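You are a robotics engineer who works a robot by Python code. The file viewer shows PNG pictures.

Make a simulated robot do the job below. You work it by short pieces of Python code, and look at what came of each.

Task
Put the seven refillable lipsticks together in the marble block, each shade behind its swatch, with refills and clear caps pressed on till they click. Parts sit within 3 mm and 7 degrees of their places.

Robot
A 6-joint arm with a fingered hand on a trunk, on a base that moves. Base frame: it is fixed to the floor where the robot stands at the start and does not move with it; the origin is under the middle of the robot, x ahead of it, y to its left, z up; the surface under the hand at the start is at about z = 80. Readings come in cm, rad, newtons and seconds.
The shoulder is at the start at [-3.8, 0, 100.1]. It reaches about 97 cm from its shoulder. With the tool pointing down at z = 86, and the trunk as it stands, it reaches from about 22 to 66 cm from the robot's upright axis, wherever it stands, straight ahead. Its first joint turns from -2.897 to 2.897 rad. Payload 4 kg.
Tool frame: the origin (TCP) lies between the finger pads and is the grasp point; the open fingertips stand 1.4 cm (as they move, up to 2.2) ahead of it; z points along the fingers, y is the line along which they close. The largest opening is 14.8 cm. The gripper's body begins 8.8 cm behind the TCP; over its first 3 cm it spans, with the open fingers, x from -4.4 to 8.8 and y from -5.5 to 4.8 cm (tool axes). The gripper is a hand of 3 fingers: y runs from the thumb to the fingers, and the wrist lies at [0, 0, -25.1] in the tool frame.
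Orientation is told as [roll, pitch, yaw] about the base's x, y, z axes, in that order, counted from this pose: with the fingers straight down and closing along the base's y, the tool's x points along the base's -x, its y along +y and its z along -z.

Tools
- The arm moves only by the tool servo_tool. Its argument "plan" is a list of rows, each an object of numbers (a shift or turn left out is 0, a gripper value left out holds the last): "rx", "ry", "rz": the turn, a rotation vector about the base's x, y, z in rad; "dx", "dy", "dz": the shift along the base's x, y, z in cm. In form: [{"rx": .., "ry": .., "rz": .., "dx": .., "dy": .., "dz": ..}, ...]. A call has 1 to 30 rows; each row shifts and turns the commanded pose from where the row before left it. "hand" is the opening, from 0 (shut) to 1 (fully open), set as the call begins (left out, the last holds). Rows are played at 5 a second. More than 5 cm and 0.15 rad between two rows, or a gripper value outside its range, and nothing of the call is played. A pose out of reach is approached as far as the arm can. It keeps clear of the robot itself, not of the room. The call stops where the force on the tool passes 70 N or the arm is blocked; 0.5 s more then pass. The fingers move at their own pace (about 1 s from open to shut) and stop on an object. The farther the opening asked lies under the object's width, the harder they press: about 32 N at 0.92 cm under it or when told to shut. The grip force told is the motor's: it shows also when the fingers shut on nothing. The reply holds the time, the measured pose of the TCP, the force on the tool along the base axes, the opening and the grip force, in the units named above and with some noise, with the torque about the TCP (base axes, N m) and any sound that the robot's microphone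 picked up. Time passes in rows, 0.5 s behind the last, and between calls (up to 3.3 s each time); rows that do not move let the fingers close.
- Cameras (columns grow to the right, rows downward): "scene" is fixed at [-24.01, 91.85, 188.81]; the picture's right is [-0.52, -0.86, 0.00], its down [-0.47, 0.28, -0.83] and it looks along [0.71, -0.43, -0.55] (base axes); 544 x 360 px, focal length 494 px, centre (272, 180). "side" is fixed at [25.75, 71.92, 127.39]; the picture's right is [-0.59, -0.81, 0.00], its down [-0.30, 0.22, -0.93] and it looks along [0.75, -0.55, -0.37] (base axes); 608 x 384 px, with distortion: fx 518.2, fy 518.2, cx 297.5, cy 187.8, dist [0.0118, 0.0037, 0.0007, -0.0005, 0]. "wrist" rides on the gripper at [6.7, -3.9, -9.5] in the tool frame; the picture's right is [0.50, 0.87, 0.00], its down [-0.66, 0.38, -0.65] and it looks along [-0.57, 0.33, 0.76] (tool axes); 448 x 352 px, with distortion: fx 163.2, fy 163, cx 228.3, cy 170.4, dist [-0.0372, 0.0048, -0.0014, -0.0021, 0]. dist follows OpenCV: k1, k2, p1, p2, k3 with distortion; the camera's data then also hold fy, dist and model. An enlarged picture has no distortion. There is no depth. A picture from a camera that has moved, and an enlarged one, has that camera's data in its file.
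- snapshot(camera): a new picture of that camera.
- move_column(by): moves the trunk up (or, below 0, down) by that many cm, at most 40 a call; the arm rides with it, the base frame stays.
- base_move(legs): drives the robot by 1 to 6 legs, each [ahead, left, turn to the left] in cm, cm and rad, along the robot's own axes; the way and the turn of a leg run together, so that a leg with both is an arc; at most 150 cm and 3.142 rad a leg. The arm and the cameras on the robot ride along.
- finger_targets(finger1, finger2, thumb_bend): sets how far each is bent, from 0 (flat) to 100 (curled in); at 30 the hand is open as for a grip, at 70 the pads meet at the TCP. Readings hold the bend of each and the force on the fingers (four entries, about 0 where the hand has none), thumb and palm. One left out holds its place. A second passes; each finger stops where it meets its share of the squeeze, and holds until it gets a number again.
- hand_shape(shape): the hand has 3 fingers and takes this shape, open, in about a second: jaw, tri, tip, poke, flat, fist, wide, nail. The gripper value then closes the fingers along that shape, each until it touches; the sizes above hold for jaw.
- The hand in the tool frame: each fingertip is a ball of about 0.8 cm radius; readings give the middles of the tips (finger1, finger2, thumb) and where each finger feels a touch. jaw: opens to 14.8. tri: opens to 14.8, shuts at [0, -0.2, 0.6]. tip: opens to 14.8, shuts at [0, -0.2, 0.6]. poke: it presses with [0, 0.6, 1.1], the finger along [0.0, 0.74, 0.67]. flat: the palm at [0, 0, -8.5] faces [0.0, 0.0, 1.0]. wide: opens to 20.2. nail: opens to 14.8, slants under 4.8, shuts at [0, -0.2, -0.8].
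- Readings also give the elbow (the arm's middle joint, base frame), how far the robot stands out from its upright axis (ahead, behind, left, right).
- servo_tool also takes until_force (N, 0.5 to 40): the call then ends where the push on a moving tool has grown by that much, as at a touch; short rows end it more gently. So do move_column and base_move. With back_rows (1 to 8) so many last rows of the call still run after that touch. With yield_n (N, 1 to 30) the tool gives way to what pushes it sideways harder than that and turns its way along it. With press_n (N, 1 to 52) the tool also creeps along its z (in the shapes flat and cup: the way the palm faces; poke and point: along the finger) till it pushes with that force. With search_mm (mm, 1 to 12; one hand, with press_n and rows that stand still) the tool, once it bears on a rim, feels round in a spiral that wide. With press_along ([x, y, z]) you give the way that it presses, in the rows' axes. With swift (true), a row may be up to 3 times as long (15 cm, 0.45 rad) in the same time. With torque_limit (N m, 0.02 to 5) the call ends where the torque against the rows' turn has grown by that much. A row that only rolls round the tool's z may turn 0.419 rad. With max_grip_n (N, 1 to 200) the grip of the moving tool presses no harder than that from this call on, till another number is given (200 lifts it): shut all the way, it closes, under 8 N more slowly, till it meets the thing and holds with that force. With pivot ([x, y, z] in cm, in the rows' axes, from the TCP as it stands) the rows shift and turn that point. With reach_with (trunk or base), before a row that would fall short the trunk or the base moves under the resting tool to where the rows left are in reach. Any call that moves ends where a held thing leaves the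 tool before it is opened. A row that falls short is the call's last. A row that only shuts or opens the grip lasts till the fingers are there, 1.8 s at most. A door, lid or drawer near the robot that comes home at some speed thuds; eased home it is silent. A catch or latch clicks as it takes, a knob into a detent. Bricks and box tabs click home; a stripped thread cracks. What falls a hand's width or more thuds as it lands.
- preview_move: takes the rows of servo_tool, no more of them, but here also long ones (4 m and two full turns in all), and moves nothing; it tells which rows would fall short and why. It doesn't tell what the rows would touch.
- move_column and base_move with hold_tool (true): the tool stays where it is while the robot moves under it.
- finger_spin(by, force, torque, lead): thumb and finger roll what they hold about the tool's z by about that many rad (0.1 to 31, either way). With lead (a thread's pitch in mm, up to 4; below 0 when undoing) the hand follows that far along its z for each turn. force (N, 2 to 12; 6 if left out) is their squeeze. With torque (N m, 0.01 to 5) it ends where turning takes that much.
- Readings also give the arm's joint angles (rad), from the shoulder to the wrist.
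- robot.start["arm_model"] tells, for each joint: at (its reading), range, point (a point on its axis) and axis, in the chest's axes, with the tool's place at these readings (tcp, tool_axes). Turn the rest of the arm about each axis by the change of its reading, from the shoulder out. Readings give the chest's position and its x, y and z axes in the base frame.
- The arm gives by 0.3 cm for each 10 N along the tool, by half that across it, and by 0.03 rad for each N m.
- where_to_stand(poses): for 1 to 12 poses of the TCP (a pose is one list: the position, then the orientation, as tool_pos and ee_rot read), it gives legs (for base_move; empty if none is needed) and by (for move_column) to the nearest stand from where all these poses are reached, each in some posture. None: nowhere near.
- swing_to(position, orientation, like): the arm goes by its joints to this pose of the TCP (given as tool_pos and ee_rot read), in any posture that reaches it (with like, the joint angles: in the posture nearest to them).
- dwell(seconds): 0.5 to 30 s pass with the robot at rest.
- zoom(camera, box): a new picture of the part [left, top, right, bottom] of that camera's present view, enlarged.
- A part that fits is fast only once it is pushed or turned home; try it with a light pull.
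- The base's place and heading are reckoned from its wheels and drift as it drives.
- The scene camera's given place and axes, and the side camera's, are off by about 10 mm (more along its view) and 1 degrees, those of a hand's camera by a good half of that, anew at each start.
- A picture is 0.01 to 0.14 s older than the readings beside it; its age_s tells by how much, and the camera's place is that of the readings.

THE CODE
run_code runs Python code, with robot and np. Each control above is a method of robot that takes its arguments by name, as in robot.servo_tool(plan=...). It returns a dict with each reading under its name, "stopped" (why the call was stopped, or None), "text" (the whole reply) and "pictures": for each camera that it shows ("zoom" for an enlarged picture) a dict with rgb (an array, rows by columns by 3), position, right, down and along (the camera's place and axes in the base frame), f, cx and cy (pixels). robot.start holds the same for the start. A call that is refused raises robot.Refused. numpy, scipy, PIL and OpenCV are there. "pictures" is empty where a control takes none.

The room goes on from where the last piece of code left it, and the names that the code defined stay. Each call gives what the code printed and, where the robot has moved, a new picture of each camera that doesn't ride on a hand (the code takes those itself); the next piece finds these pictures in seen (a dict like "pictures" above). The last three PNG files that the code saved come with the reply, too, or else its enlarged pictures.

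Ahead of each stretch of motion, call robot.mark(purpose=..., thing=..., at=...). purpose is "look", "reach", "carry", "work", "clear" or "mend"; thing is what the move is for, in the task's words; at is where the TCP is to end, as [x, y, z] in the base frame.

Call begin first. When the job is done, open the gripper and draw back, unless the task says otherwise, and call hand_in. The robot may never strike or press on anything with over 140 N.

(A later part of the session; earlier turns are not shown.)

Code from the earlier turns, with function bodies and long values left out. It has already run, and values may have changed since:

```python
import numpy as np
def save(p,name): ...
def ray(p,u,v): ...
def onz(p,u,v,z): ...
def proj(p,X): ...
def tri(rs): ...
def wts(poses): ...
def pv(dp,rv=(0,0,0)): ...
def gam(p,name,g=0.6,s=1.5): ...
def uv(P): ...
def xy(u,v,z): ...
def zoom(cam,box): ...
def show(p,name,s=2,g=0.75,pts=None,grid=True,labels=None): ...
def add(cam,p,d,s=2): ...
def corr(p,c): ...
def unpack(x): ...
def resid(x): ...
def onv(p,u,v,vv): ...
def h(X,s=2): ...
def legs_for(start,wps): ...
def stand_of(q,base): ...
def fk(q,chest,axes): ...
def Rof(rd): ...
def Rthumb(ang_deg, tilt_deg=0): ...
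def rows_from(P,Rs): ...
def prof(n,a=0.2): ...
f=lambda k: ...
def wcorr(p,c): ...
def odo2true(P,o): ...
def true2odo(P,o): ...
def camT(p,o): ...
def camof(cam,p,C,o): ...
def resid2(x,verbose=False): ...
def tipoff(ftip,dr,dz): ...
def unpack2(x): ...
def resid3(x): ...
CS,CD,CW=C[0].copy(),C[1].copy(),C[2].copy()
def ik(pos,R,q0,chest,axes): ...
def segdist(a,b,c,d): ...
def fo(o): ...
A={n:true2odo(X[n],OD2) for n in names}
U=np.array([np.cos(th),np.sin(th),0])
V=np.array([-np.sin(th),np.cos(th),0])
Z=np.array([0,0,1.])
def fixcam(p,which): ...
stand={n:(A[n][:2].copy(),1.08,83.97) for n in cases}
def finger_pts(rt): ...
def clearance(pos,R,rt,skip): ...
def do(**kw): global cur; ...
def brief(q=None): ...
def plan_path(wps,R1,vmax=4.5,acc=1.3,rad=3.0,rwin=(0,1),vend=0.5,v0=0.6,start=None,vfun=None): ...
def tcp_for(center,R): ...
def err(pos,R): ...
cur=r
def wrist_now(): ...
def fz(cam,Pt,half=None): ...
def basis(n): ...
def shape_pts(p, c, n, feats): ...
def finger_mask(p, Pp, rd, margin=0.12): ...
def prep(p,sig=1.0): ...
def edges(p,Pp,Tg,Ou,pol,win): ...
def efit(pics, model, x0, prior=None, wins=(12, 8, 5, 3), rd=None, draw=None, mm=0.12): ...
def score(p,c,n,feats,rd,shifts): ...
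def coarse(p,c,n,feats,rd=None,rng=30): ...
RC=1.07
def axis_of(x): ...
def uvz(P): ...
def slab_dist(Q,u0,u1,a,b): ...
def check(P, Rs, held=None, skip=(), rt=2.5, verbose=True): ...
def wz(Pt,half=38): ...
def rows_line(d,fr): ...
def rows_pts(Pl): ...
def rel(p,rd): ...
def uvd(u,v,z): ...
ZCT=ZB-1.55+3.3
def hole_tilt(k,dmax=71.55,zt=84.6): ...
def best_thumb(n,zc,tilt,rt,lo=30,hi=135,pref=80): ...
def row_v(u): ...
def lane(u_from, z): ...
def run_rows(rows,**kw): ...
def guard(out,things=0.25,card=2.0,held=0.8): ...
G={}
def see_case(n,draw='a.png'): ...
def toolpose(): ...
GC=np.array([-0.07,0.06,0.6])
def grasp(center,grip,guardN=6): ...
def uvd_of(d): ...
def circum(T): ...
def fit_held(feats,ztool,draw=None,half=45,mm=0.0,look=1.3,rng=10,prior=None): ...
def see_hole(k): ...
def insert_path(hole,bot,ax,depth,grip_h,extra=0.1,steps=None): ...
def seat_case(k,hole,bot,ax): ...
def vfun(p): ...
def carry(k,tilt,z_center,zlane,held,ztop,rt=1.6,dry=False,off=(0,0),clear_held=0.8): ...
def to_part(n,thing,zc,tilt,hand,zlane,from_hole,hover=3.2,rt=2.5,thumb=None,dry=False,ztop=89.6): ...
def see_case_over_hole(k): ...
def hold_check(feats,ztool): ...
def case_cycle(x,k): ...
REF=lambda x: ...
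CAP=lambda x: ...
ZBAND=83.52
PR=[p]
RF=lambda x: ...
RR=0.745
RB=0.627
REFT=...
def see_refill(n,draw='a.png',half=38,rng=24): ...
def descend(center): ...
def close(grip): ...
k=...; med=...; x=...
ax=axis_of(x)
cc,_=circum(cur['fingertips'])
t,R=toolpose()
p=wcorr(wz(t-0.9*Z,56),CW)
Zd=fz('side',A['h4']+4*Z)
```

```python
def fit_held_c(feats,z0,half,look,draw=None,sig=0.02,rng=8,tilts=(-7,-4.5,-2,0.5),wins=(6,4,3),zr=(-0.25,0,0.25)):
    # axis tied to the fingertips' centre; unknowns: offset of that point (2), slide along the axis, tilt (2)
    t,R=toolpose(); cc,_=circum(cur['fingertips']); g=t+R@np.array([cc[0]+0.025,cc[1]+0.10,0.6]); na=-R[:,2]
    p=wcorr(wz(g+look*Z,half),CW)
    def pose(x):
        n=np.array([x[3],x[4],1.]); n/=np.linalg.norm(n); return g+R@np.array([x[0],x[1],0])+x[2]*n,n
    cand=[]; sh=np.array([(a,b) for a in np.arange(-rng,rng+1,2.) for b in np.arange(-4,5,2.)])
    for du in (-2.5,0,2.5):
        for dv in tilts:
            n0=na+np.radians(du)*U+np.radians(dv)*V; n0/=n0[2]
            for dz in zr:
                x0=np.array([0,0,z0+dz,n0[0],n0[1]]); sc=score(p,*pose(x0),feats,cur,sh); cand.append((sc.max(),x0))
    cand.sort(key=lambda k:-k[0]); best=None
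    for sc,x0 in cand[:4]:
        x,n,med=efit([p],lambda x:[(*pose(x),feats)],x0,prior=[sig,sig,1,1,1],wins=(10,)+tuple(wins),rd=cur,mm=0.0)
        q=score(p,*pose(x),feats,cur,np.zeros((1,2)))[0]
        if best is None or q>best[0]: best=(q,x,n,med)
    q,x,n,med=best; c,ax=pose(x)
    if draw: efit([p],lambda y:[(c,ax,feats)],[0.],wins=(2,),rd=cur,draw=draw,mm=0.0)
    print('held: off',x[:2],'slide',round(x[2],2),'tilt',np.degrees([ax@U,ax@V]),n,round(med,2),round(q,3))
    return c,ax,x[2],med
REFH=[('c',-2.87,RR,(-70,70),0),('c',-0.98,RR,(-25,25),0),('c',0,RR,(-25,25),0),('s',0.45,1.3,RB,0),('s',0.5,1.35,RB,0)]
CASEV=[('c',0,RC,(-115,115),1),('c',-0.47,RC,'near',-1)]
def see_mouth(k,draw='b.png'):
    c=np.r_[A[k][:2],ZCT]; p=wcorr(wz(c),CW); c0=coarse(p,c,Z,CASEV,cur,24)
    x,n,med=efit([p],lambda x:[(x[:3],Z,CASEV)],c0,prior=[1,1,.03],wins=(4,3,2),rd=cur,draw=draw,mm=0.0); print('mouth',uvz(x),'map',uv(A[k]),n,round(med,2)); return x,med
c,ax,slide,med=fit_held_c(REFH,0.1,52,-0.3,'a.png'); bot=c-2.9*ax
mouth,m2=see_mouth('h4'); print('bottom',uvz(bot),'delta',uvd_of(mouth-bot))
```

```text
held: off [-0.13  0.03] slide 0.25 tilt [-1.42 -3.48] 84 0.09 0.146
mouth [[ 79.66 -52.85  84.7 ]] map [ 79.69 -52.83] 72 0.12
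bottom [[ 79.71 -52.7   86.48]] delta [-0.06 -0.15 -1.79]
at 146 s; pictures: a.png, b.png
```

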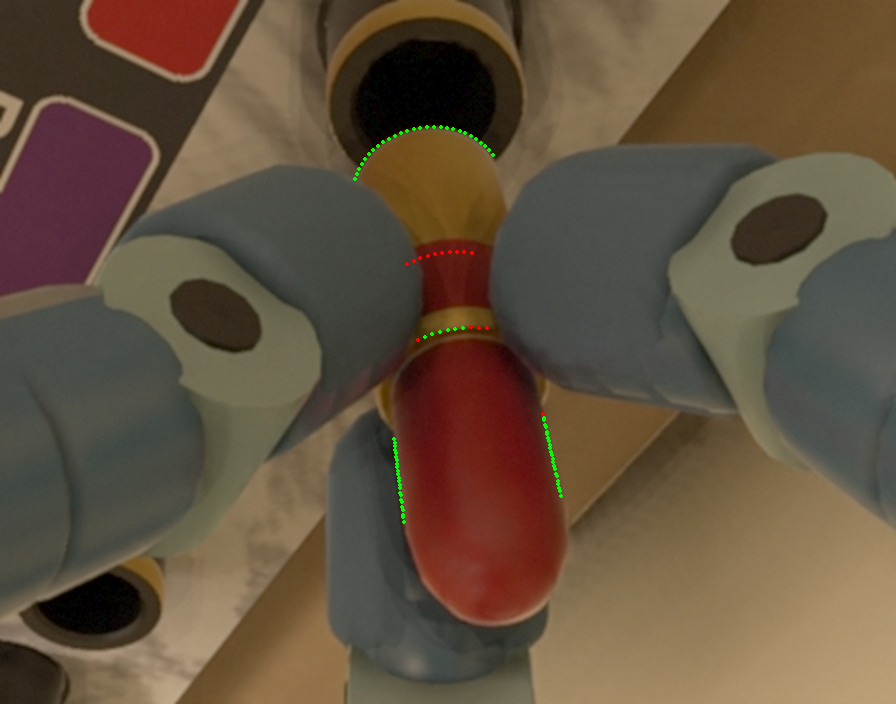

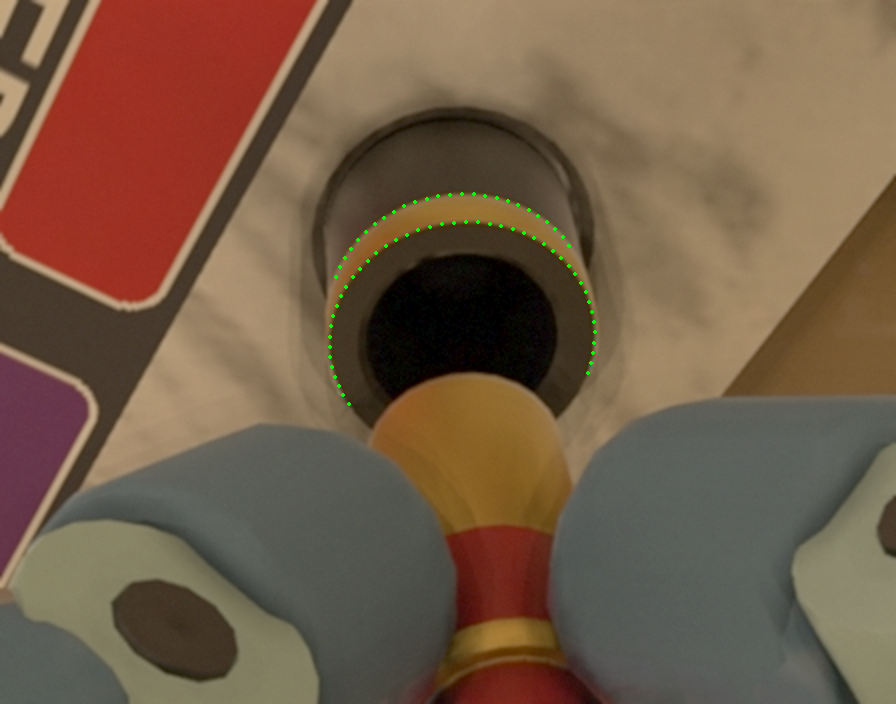

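```python
_shape=shape_pts
def shape_pts(p,c,n,feats):
    L=[_shape(p,c,n,[f for f in feats if f[0]!='b'])] if any(f[0]!='b' for f in feats) else []
    for f in feats:
        if f[0]=='b':
            _,hh,rr,amax,pl=f; cc=c+hh*n; w=cc-np.array(p['position']); w/=np.linalg.norm(w); a=n-(n@w)*w; a/=np.linalg.norm(a); b=np.cross(w,a)
            ts=np.radians(np.arange(-amax+2.5,amax,5.0)); e=np.cos(ts)[:,None]*a+np.sin(ts)[:,None]*b
            L.append((cc+rr*e,-np.sin(ts)[:,None]*a+np.cos(ts)[:,None]*b,e,np.full(len(ts),pl)))
    return [np.concatenate([l[k] for l in L]) for k in range(4)]
p=PR[0]; x0=np.r_[81.105,15.232,ZBAND]
xb,n,med=efit([p],lambda x:[(x0,Z,[('b',x[0],x[1],60,0)])],[2.0,0.57],wins=(10,6,3)); print('tip from tray view',xb,med)
t,R=toolpose(); cc,_=circum(cur['fingertips']); g=t+R@np.array([cc[0]+0.025,cc[1]+0.10,0.6]); p=wcorr(wz(g-0.3*Z,52),CW)
def pose(x):
    n=np.array([x[3],x[4],1.]); n/=np.linalg.norm(n); return g+R@np.array([x[0],x[1],0])+x[2]*n,n
F=lambda x:[('c',-2.87,RR,(-70,70),0),('c',-0.98,RR,(-22,22),0),('c',0,RR,(-22,22),0),('s',0.45,1.3,RB,0),('b',x[5],x[6],60,0)]
x,n,med=efit([p],lambda x:[(*pose(x),F(x))],[0,0,0.05,*(0.0*U-0.03*V)[:2],*xb],prior=[.02,.02,1,1,1,.2,.05],wins=(8,6,4,3),draw='a.png')
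c,ax=pose(x); bot=c-2.9*ax; print(x.round(3).tolist(),np.degrees([ax@U,ax@V]),n,med,'delta',uvd_of(mouth-bot))
```

```text
tip from tray view [2.02 0.53] 0.18402709582449817
[-0.144, 0.046, 0.021, 0.023, -0.021, 2.133, 0.498] [ 0.98 -1.52] 93 0.14024658055237063 delta [ 0.07 -0.05 -1.55]
at 146 s; pictures: a.png
```

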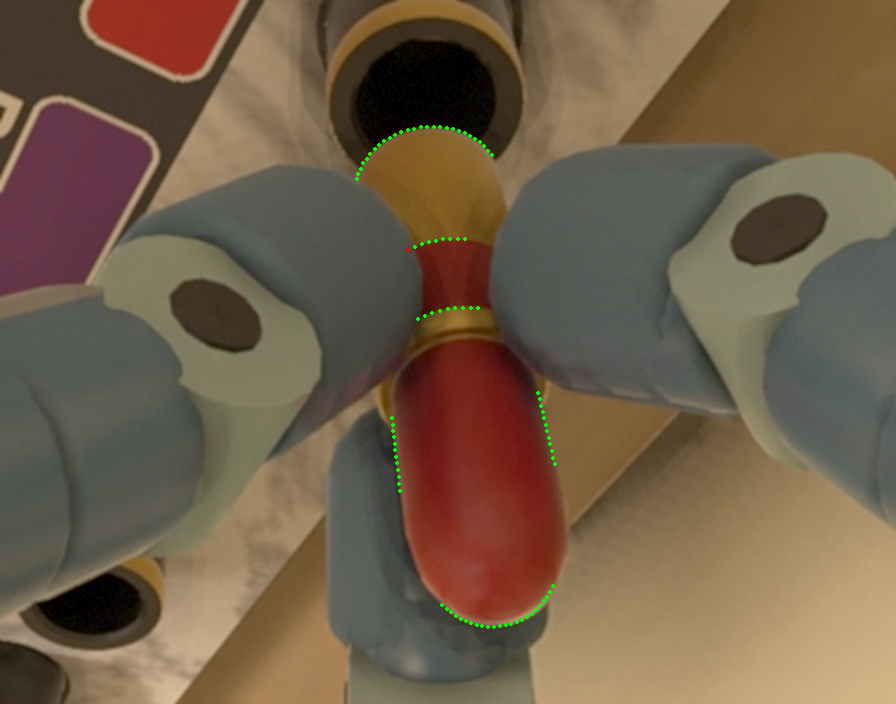

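```python
REFH=[('c',-2.87,RR,(-70,70),0),('c',-0.98,RR,(-22,22),0),('c',0,RR,(-22,22),0),('s',0.45,1.3,RB,0),('b',2.133,0.498,60,0)]
pl=insert_path(mouth,bot,ax,1.85,2.9,steps=[0.25,0.6,1.0,1.35])
t0,_=toolpose(); robot.mark(purpose='work',thing='red refill',at=[float(v) for v in t0+pl[-1]-0.5*Z])
do(plan=rows_pts(pl),until_force=4); brief(); t1,_=toolpose(); print('moved',uvd_of(t1-t0),'planned',uvd_of(pl[-1]))
c,ax,slide,med=fit_held_c(REFH[1:],0.02,52,-0.3,'a.png'); print(uvz(c))
Zd=fz('side',A['h4']+3*Z); show(Zd,'c.png')
```

```text
t 147.8 pos [121.43, 1.43, 86.64] rot [0.063, -0.005, -2.878] F [-0.1, 0.3, 0.1] w 0.98 g 6.9 ff [7.1, 6.7, 0.1, 0.0, 6.0, 0.1] stop None ['touch: [[0.76, 0.42, 0.61], [-0.73, 0.4, 0.63], [0.03, -0.47, 0.61]]']
moved [ 0.03  0.08 -2.99] planned [ 0.05 -0.01 -2.9 ]
held: off [-0.13  0.06] slide 0.01 tilt [0.33 0.1 ] 58 0.35 0.146
[[ 79.67 -52.81  86.15]]
at 148 s; pictures: scene, side, a.png, c.png
```

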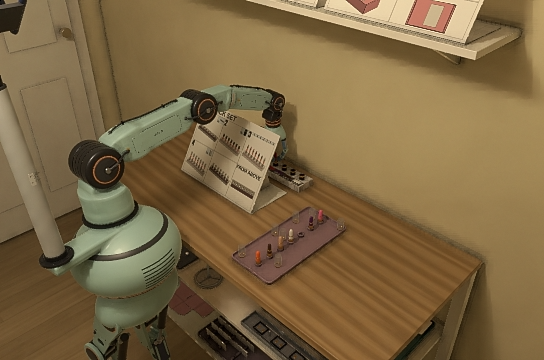

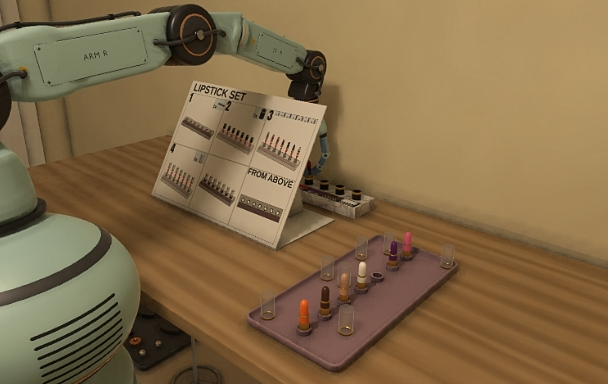

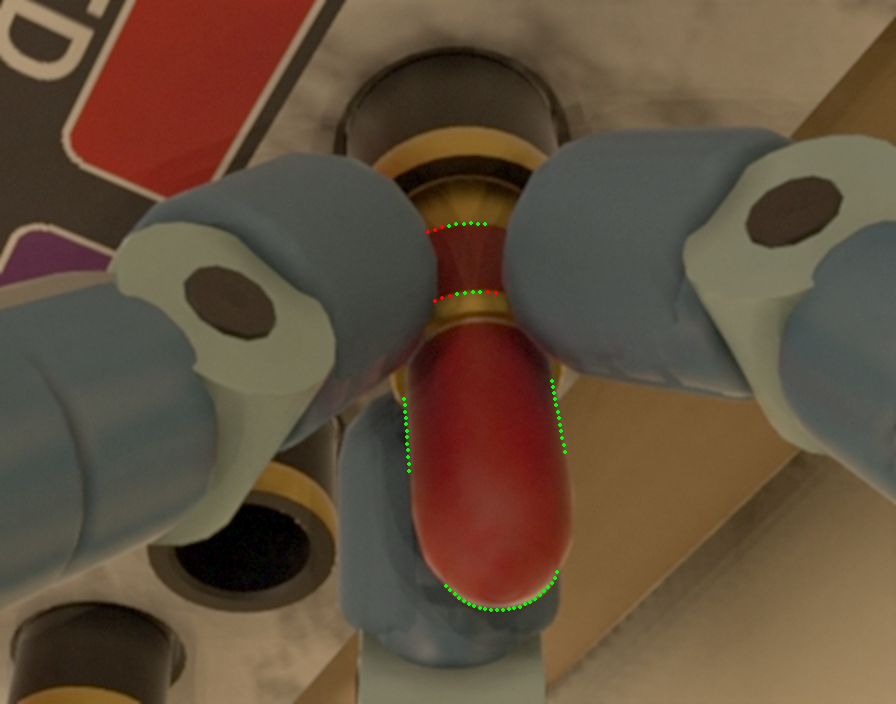

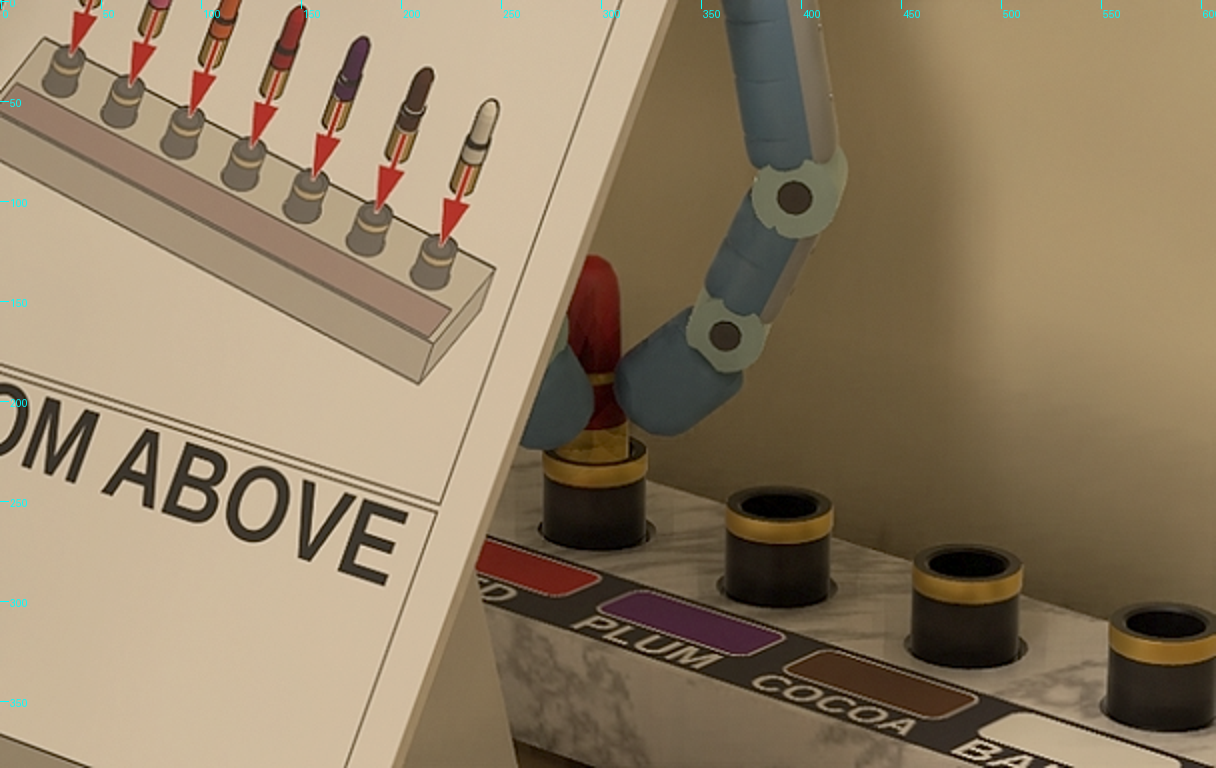

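```python
t0,_=toolpose()
do(plan=[dict(dz=-.15),dict(dz=-.15),dict(dz=-.12),dict(dz=-.1),dict(dz=-.1),dict(dz=-.1),dict(dz=-.1)],until_force=14,max_grip_n=14); brief(); t1,_=toolpose(); print('moved',uvd_of(t1-t0),cur['fingertips'])
c,ax,slide,med=fit_held_c(REFH[1:],0.02,52,-0.3,'a.png'); print(uvz(c))
Zd=fz('side',A['h4']+3*Z); show(Zd,'c.png')
```

```text
t 149.5 pos [121.31, 1.3, 86.16] rot [0.067, -0.004, -2.875] F [-1.3, -0.6, 6.5] w 0.99 g 13.8 ff [14.2, 14.5, 0.1, 0.0, 13.3, 0.0] stop None ['touch: [[0.64, 0.52, 0.56], [-0.65, 0.55, 0.52], [-0.02, -0.5, 0.53]]', 'heard: snap']
moved [-0.   -0.03 -0.57] [[1.11, 0.68, 0.64], [-1.18, 0.67, 0.49], [-0.02, -1.02, 0.53]]
held: off [0.   0.04] slide -0.04 tilt [-7.47 -5.89] 53 0.2 0.144
[[ 79.77 -52.82  85.52]]
at 149 s; pictures: scene, side, a.png, c.png
```

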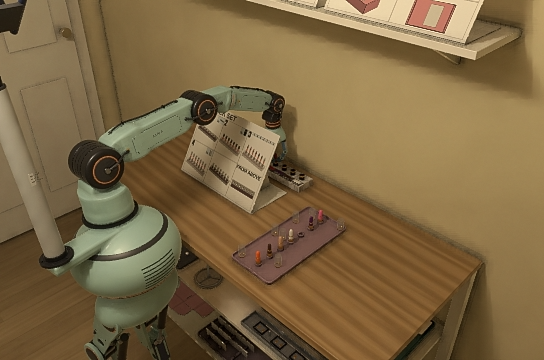

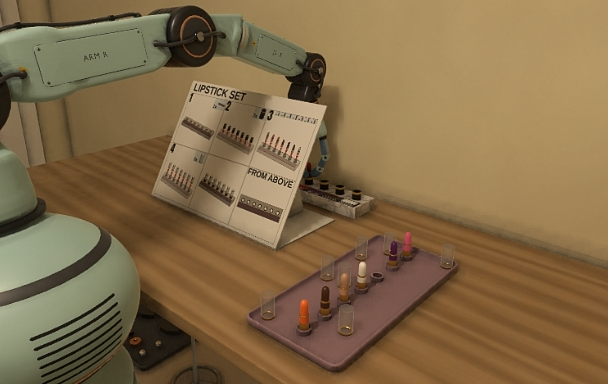

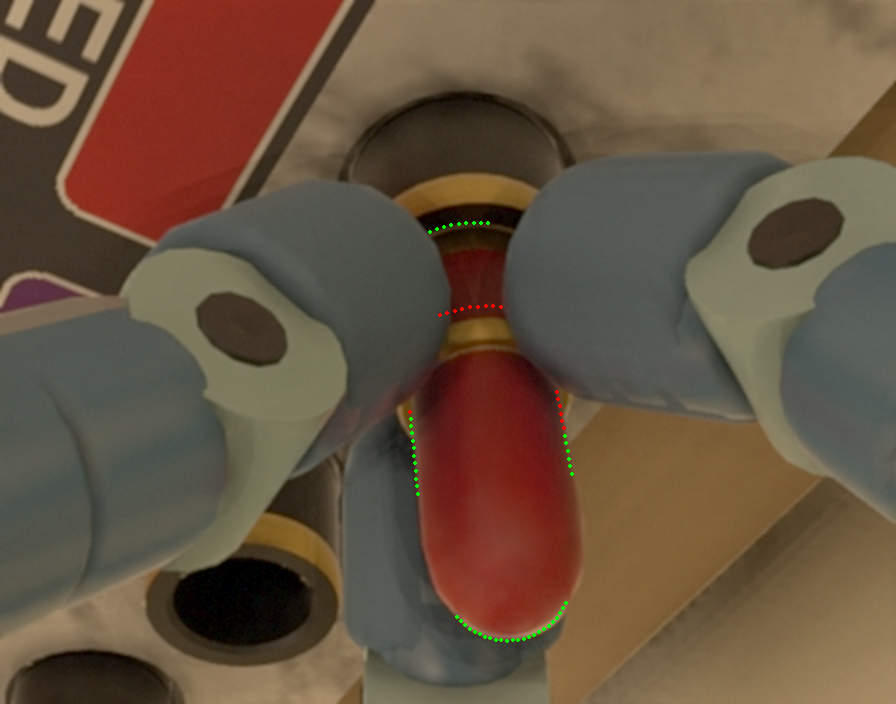

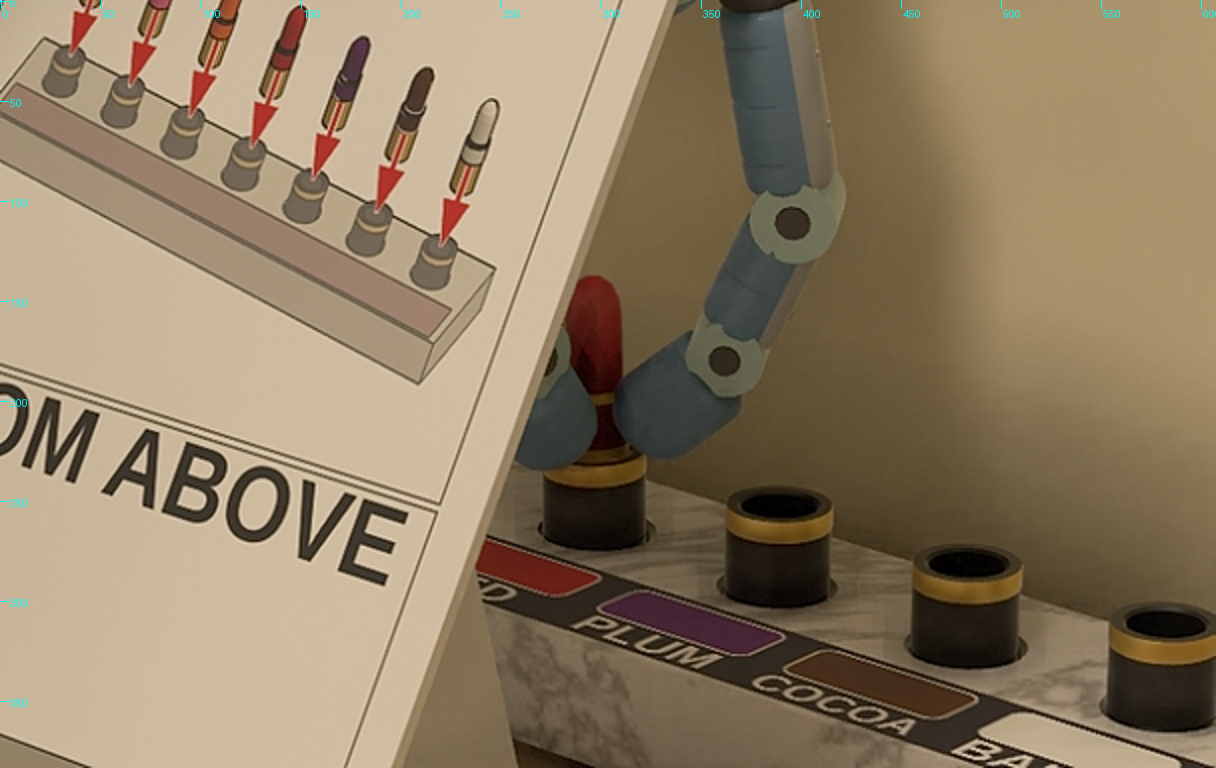

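```python
ZRT=88.4
def placed_refill(k): stand['r'+k]=(A[k][:2].copy(),0.75,ZRT)
placed_refill('h4')
_check=check
def check(P,Rs,held=None,skip=(),rt=2.5,verbose=True):
    out=_check(P,Rs,held,skip,rt,False)
    P=np.array(P); Ps=np.r_[P[:1],0.2*P[:-2]+0.6*P[1:-1]+0.2*P[2:],P[-1:]]
    for PP in (P,Ps):
      for i in range(len(P)-1):
        for f in (0.0,0.33,0.67):
            p=PP[i]*(1-f)+PP[i+1]*f; R=Rs[i if f<.5 else i+1]; c,nm=clearance(p,R,rt,skip)
            if c<out['things'][0]: out['things']=(round(c,2),i,nm)
            if held:
                for n,(cc,rr,zt) in stand.items():
                    if n in skip: continue
                    d=np.hypot(max(np.linalg.norm(p[:2]-cc)-rr-held[1],0),max(p[2]-held[0]-zt,0))
                    if d<out['held'][0]: out['held']=(round(d,2),i,n)
    if verbose: print(len(P)-1,'rows',{k:(tuple(float(x) if isinstance(x,(float,np.floating)) else x for x in v) if isinstance(v,tuple) else float(v)) for k,v in out.items()})
    return out
def to_refill(n,tilt,frm,zlane=91.4):
    to_part(n,{'orange':'coral'}.get(n,n)+' refill',83.4,tilt,0.21,zlane,frm,hover=4.3,rt=2.37,ztop=90.6)
    return see_refill(n,'b.png')
x,k,med=to_refill('nude',7,'h4')
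Zd=fz('side',A['h3']+3*Z); show(Zd,'c.png',s=1.5)
```

```text
nude thumb 123 clear 0.984512913660481
21 rows {'card': (3.1, 11), 'wall': (4.9, 2), 'things': (0.49, 1, 'rh4'), 'arm': (4.8, 0), 'reach': (71.7, 8), 'held': (99, 0, None), 'dq': 0.17}
t 155.5 pos [78.62, 25.25, 88.25] rot [0.125, 0.004, -2.312] F [0.0, -0.5, -0.9] w 3.27 g 0.0 ff [0.0, 0.0, 0.0, 0.1, 0.1, 0.0] stop None []
  pose err [ 0.04  0.23 -0.05] [ 0.06 -0.27 -0.41]
nude seen [[ 44.51 -18.63  83.62]] map [[ 44.54 -18.64  83.52]] 162 0.23 from grip centre [-0.13 -0.26 -4.05]
at 156 s; pictures: scene, side, b.png, c.png
```

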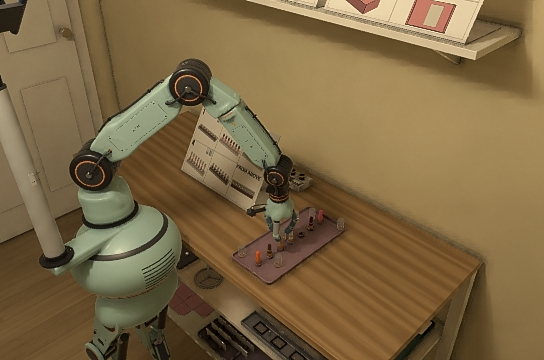

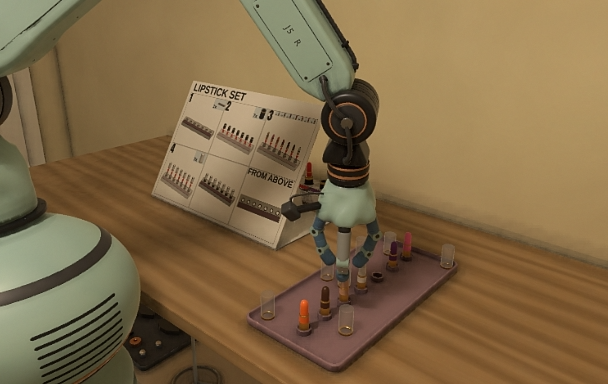

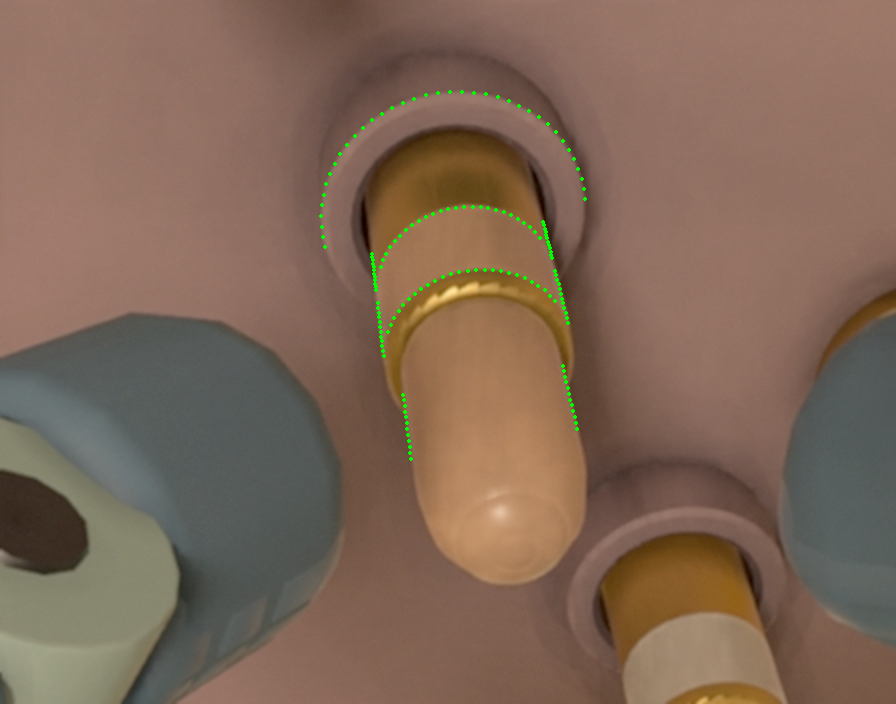

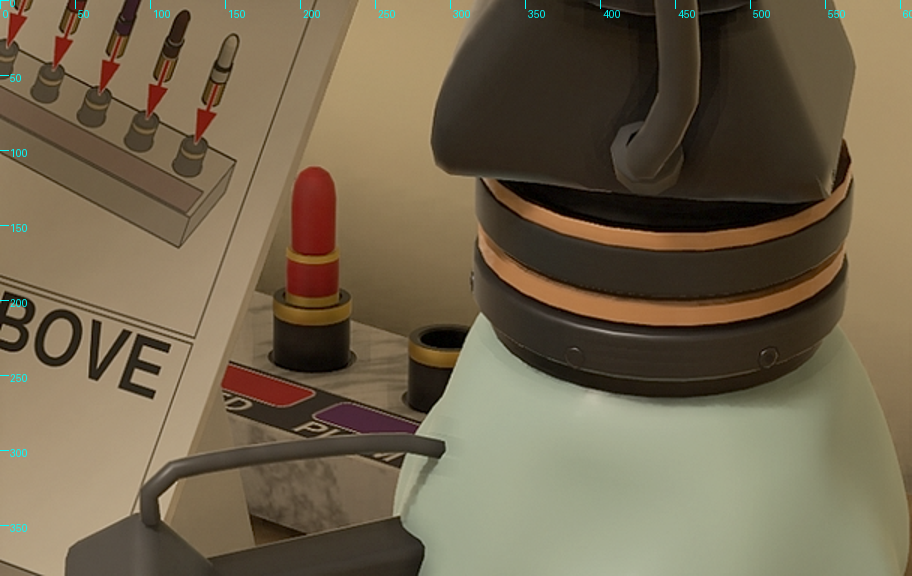

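```python
def take_refill(x,k,zlane):
    n=G['n']; A[n]=x.copy(); descend(x-0.17*Z)
    x2,kk,med=see_refill(n,None,half=50); t,R=toolpose(); d=x2-t-R@GC
    assert med<0.5 and np.linalg.norm(d[:2])<0.35 and -0.08<d[2]<0.45,d
    close(7); assert 0.55<cur['grip_width']<1.6 and min(cur['finger forces'][i] for i in (0,1,4))>1.5
    cc,_=circum(cur['fingertips']); G['drop']=3.4; G['slide']=d[2]-0.08
    carry(k,hole_tilt(k,zt=86.2),88.95,zlane,(3.55,0.75),max(90.9,zlane-1.5),rt=1.4,off=(-cc[0]+0.05,cc[1]+0.15))
    return look_refill(k)
def look_refill(k):
    c,ax,slide,med=fit_held_c(REFH,G['slide'],52,-0.3,'a.png',zr=(-0.2,-0.1,0,0.1,0.2)); bot=c-2.9*ax
    mouth,m2=see_mouth(k); print('bottom',uvz(bot),'delta',uvd_of(mouth-bot)); G['slide']=slide
    return mouth,bot,ax,max(med,m2)
mouth,bot,ax,m=take_refill(x,'h7',93.2)
```

```text
at grasp, off [ 0.04 -0.14 -0.22] by reading [ 0.02 -0.17 -0.22] F [0.6, -0.4, -0.2] ff [0.0, 0.0, 0.0, 0.0, 0.1, 0.0]
nude seen [[ 44.57 -18.64  83.52]] map [[ 44.51 -18.63  83.62]] 154 0.22 from grip centre [0.03 0.13 0.29]
t 158.4 pos [78.6, 24.86, 83.84] rot [0.123, 0.004, -2.312] F [0.5, -1.3, 0.1] w 1.26 g 6.8 ff [5.7, 5.3, 0.0, 0.0, 5.4, 0.0] stop None ['mean force: [0.2, 0.08, -0.1]', 'touch: [[0.76, 0.24, 0.43], [-0.59, 0.44, 0.52], [0.08, -0.75, 0.64]]']
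[[1.11, 0.6, 0.5], [-1.11, 0.6, 0.48], [0.09, -1.29, 0.52]]
27 rows {'card': (2.0, 13), 'wall': (5.2, 27), 'things': (1.22, 0, 'balm'), 'arm': (7.0, 27), 'reach': (71.2, 26), 'held': (1.25, 20, 'rh4'), 'dq': 0.16}
t 164.2 pos [135.25, 4.89, 89.86] rot [0.122, 0.0, -2.878] F [0.9, 0.4, -0.8] w 1.25 g 6.9 ff [5.4, 5.2, 0.0, 0.0, 5.6, 0.0] stop None ['touch: [[0.72, 0.25, 0.46], [-0.64, 0.41, 0.48], [0.09, -0.82, 0.65]]']
  pose err [-0.06  0.13  0.31] [0.01 0.   0.16]
held: off [-0.08 -0.01] slide 0.27 tilt [-0.56  1.18] 80 0.18 0.135
mouth [[ 94.14 -53.07  84.58]] map [ 94.04 -52.98] 72 0.11
bottom [[ 94.31 -52.94  86.49]] delta [-0.17 -0.12 -1.9 ]
at 164 s; pictures: scene, side, a.png, b.png
```

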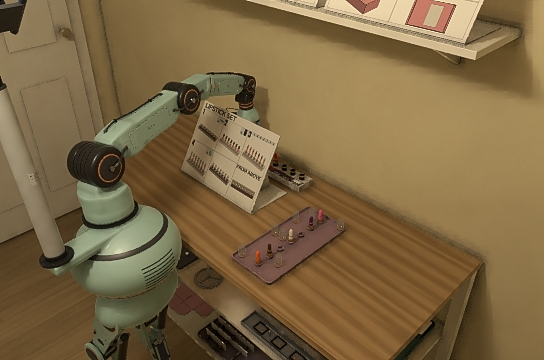

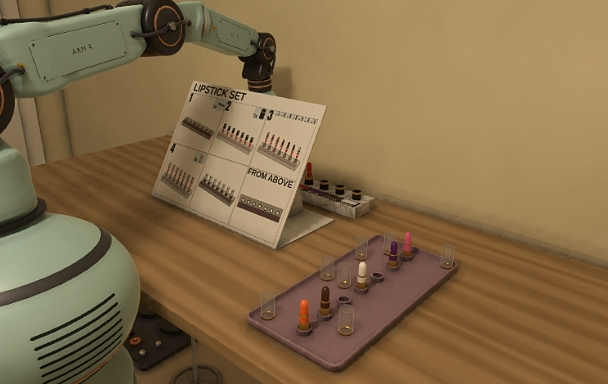

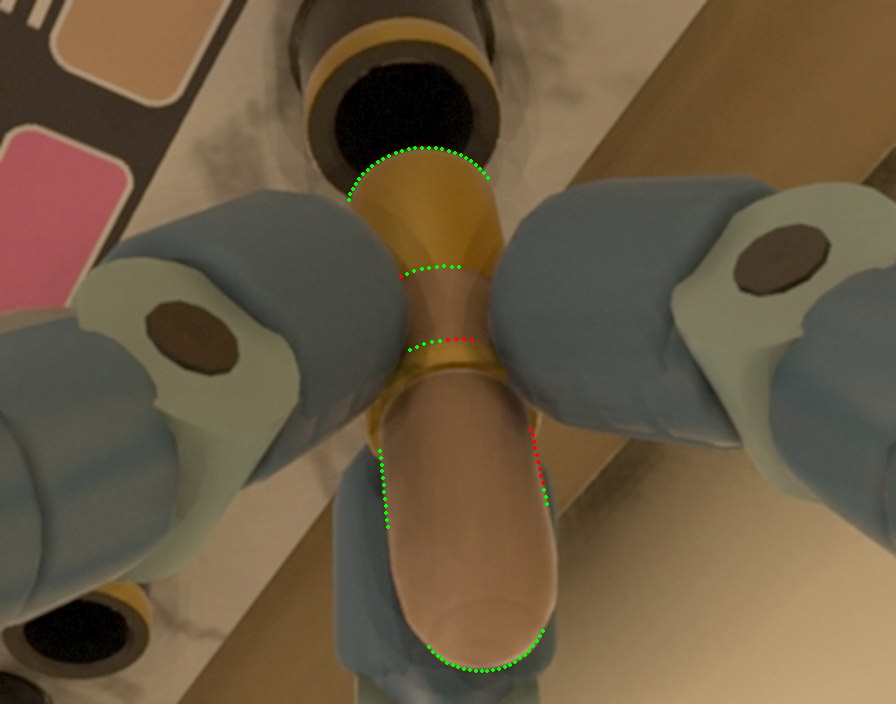

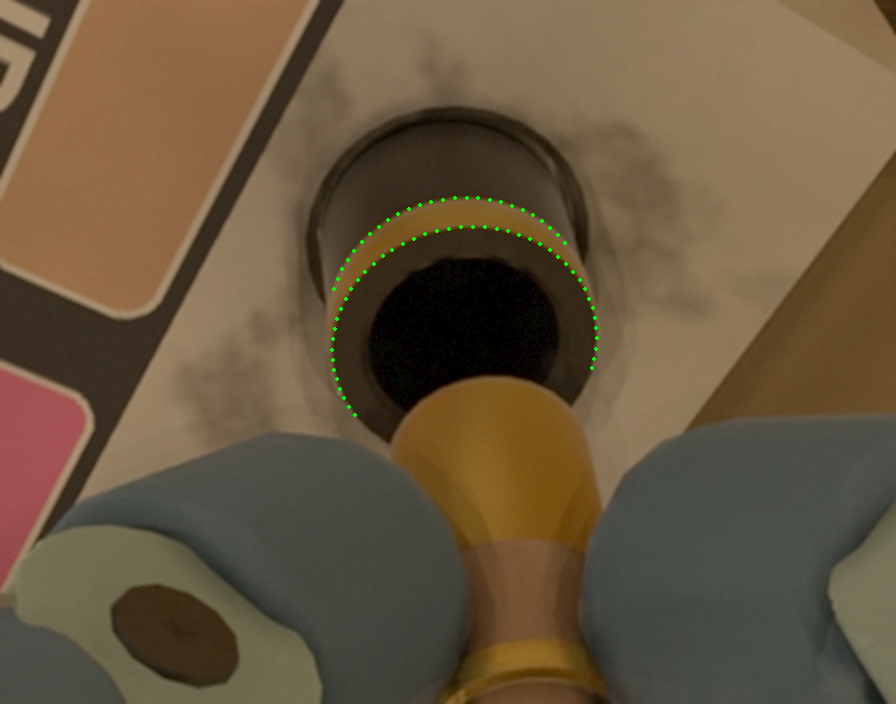

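```python
def snapped(q=None): return 'snap' in (q or cur)['text'] or 'click' in (q or cur)['text']
def seat_refill(k,mouth,bot,ax):
    pl=insert_path(mouth,bot,ax,1.75,2.9,steps=[0.25,0.6,1.0,1.35])
    t0,_=toolpose(); robot.mark(purpose='work',thing=G['thing'],at=[float(v) for v in t0+pl[-1]-0.5*Z])
    do(plan=rows_pts(pl),until_force=4); brief(); t1,_=toolpose(); print('moved',uvd_of(t1-t0),'planned',uvd_of(pl[-1]))
    if cur['stopped'] or cur['contact_force'][2]>3.5: print('BLOCKED'); return False
    do(plan=[dict(dz=-.17),dict(dz=-.17),dict(dz=-.14),dict(dz=-.12),dict(dz=-.12),dict(dz=-.1)],until_force=14,max_grip_n=14); brief(); t2,_=toolpose(); print('pressed',uvd_of(t2-t1))
    ok=snapped()
    if ok: placed_refill(k)
    show(wz(t2-1.0*Z,52),'seat.png',grid=False,s=1.5)
    return ok
ok=seat_refill('h7',mouth,bot,ax); print(ok)
if ok: x,k,med=to_refill('pink',7,'h7')
```

```text
t 166.3 pos [135.23, 4.4, 86.27] rot [0.122, 0.002, -2.878] F [0.4, -0.4, 0.9] w 1.27 g 6.8 ff [5.7, 5.2, 0.1, 0.0, 6.4, 0.0] stop None ['touch: [[0.67, 0.27, 0.5], [-0.55, 0.4, 0.52], [0.06, -0.71, 0.66]]']
moved [-0.3  -0.13 -3.42] planned [-0.16 -0.15 -3.25]
t 168.1 pos [135.34, 4.54, 85.96] rot [0.122, -0.002, -2.878] F [-0.4, 0.2, 10.3] w 1.37 g 15.0 ff [13.4, 12.8, 0.1, 0.1, 14.7, 0.0] stop None ['touch: [[0.8, 0.36, 0.57], [-0.64, 0.42, 0.41], [-0.06, -0.69, 0.53]]', 'heard: snap']
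pressed [-0.06 -0.1  -0.35]
True
pink thumb 63 clear 0.8252798453010345
21 rows {'card': (4.4, 0), 'wall': (5.0, 2), 'things': (0.66, 0, 'rh7'), 'arm': (3.8, 0), 'reach': (71.6, 0), 'held': (99, 0, None), 'dq': 0.08}
t 174.7 pos [83.49, 5.74, 87.85] rot [0.119, 0.001, 2.934] F [0.0, 0.0, -0.6] w 3.04 g 0.1 ff [0.0, 0.1, 0.0, 0.0, 0.0, 0.1] stop None []
  pose err [-0.24  0.06 -0.45] [ 0.17 -0.09  0.17]
pink seen [[ 44.22 -38.7   83.47]] map [[ 44.46 -38.66  83.52]] 162 0.3 from grip centre [ 0.01 -0.25 -3.73]
at 175 s; pictures: scene, side, seat.png, b.png
```

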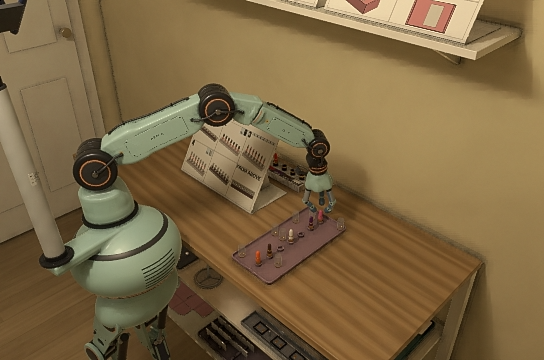

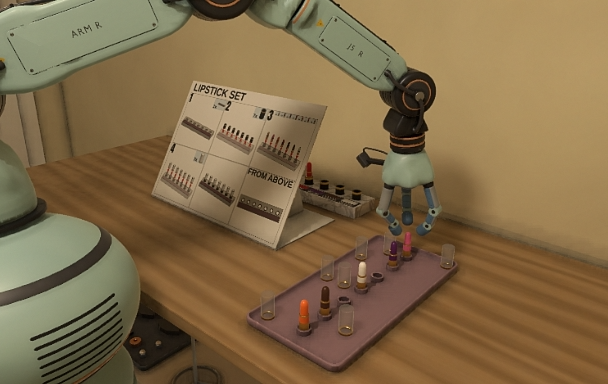

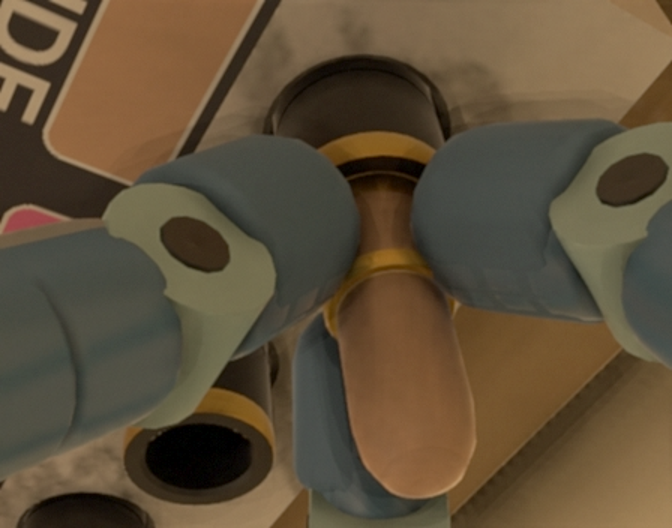

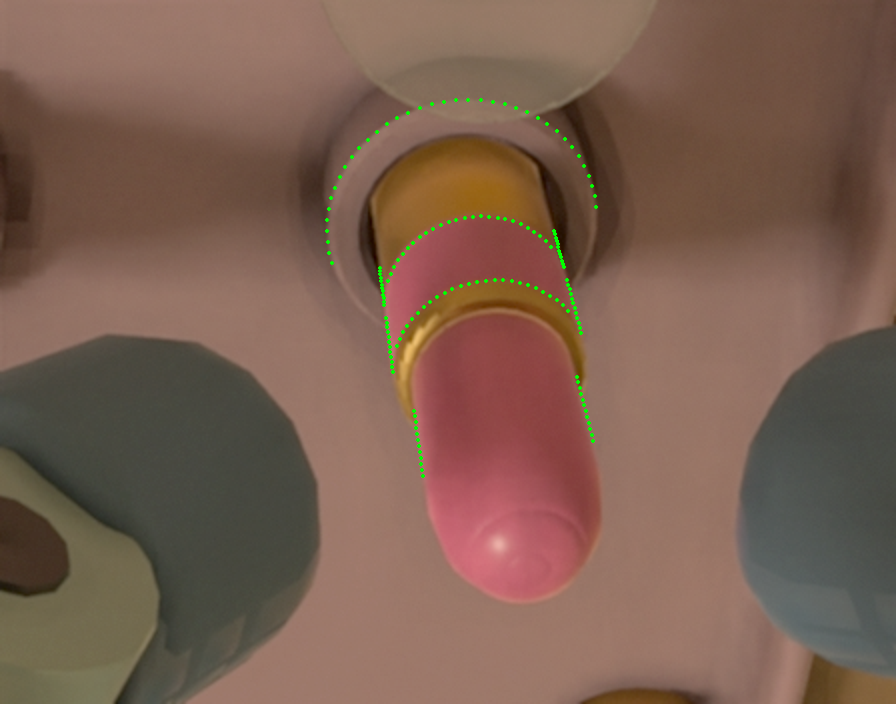

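```python
def lane(u_from,z):
    pts=[]
    if u_from>68: pts.append(xy(65.5,-52.1,z))
    return pts+[xy(58,-50.2,z),xy(51.5,-46.0,z)]
def to_part(n,thing,zc,tilt,hand,zlane,from_hole,hover=3.2,rt=2.5,thumb=None,dry=False,ztop=89.6):
    a,c=best_thumb(n,zc,tilt,rt) if thumb is None else (thumb,None)
    Rg=Rthumb(a,tilt); pg=tcp_for([*A[n][:2],zc],Rg); print(n,'thumb',a,'clear',c)
    p=np.array(cur['tool_pos']); u0=uv(p)[0]; ztop=max(zlane,ztop)
    ln=lane(u0,zlane); ln[-1][2]=ztop
    wps=[np.r_[p[:2],zlane]]+ln+[np.r_[pg[:2],max(89.6,pg[2]+hover+1.2)],pg+hover*Z]
    for vs in (1,1.08,1.16,1.25):
        rows,P,Rs=plan_path(wps,Rg,rad=[2.2]+[5]*len(ln)+[2.5],rwin=(0.3,0.95),vfun=lambda q:min(4.85,vs*vfun(q)),vmax=4.85,acc=1.3*vs)
        if len(rows)<=30: break
    out=check(P,Rs,skip=[n,from_hole],rt=rt); guard(out)
    if dry: return rows,P,Rs
    G.update(n=n,R=Rg,zc=zc,thing=thing,pg=pg)
    robot.mark(purpose='clear',thing=G.get('last','lipstick case'),at=[float(x) for x in p+3*Z])
    do(plan=[dict(dz=float(0.04*max(0,cur['contact_force'][2])))],hand=hand)
    assert cur['grip_width']>2.5,cur['text']
    if G.get('after_release'): G['after_release']()
    robot.mark(purpose='reach',thing=thing,at=[float(x) for x in pg])
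    run_rows(rows); brief(); assert cur['stopped'] is None; err(pg+hover*Z,Rg)
def fine(mouth,bot,ax,m,lim=0.3):
    return m<lim and np.linalg.norm((mouth-bot)[:2])<0.7 and 1.0<(bot-mouth)[2]<2.3 and np.degrees(np.arccos(ax[2]))<5
mouth,bot,ax,m=take_refill(x,'h6',93.2)
```

```text
at grasp, off [ 0.02 -0.21  0.03] by reading [ 0.03 -0.16  0.01] F [1.0, -0.4, -0.2] ff [0.1, 0.1, 0.1, 0.0, 0.1, 0.0]
pink seen [[ 44.21 -38.79  83.52]] map [[ 44.22 -38.7   83.47]] 129 0.42 from grip centre [-0.03  0.12  0.19]
t 177.5 pos [83.58, 5.44, 83.94] rot [0.119, 0.0, 2.934] F [-1.0, -0.4, -0.1] w 1.13 g 7.2 ff [6.6, 7.0, 0.2, 0.1, 6.3, 0.0] stop None ['mean force: [-0.05, 0.07, 0.28]', 'touch: [[0.57, 0.33, 0.48], [-0.57, 0.52, 0.57], [-0.12, -0.83, 0.64]]']
[[1.15, 0.49, 0.65], [-1.06, 0.65, 0.59], [0.04, -1.36, 0.53]]
22 rows {'card': (4.6, 7), 'wall': (4.9, 22), 'things': (0.91, 0, 'plum'), 'arm': (7.3, 22), 'reach': (71.3, 21), 'held': (1.25, 16, 'rh4'), 'dq': 0.08}
t 182.3 pos [130.77, 3.54, 89.47] rot [0.095, 0.002, -2.884] F [-0.1, 0.1, 0.2] w 1.09 g 6.8 ff [5.7, 7.4, 0.1, 0.1, 5.6, 0.0] stop None ['touch: [[0.51, 0.34, 0.65], [-0.67, 0.39, 0.68], [-0.09, -0.72, 0.63]]']
  pose err [ 0.07  0.04 -0.08] [-0.16 -0.16 -0.18]
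held: off [-0.11  0.03] slide 0.21 tilt [-0.9   1.87] 89 0.2 0.138
mouth [[ 89.28 -52.93  84.68]] map [ 89.25 -52.93] 72 0.16
bottom [[ 89.41 -52.83  86.26]] delta [-0.13 -0.1  -1.58]
at 182 s; pictures: scene, side, a.png, b.png
```

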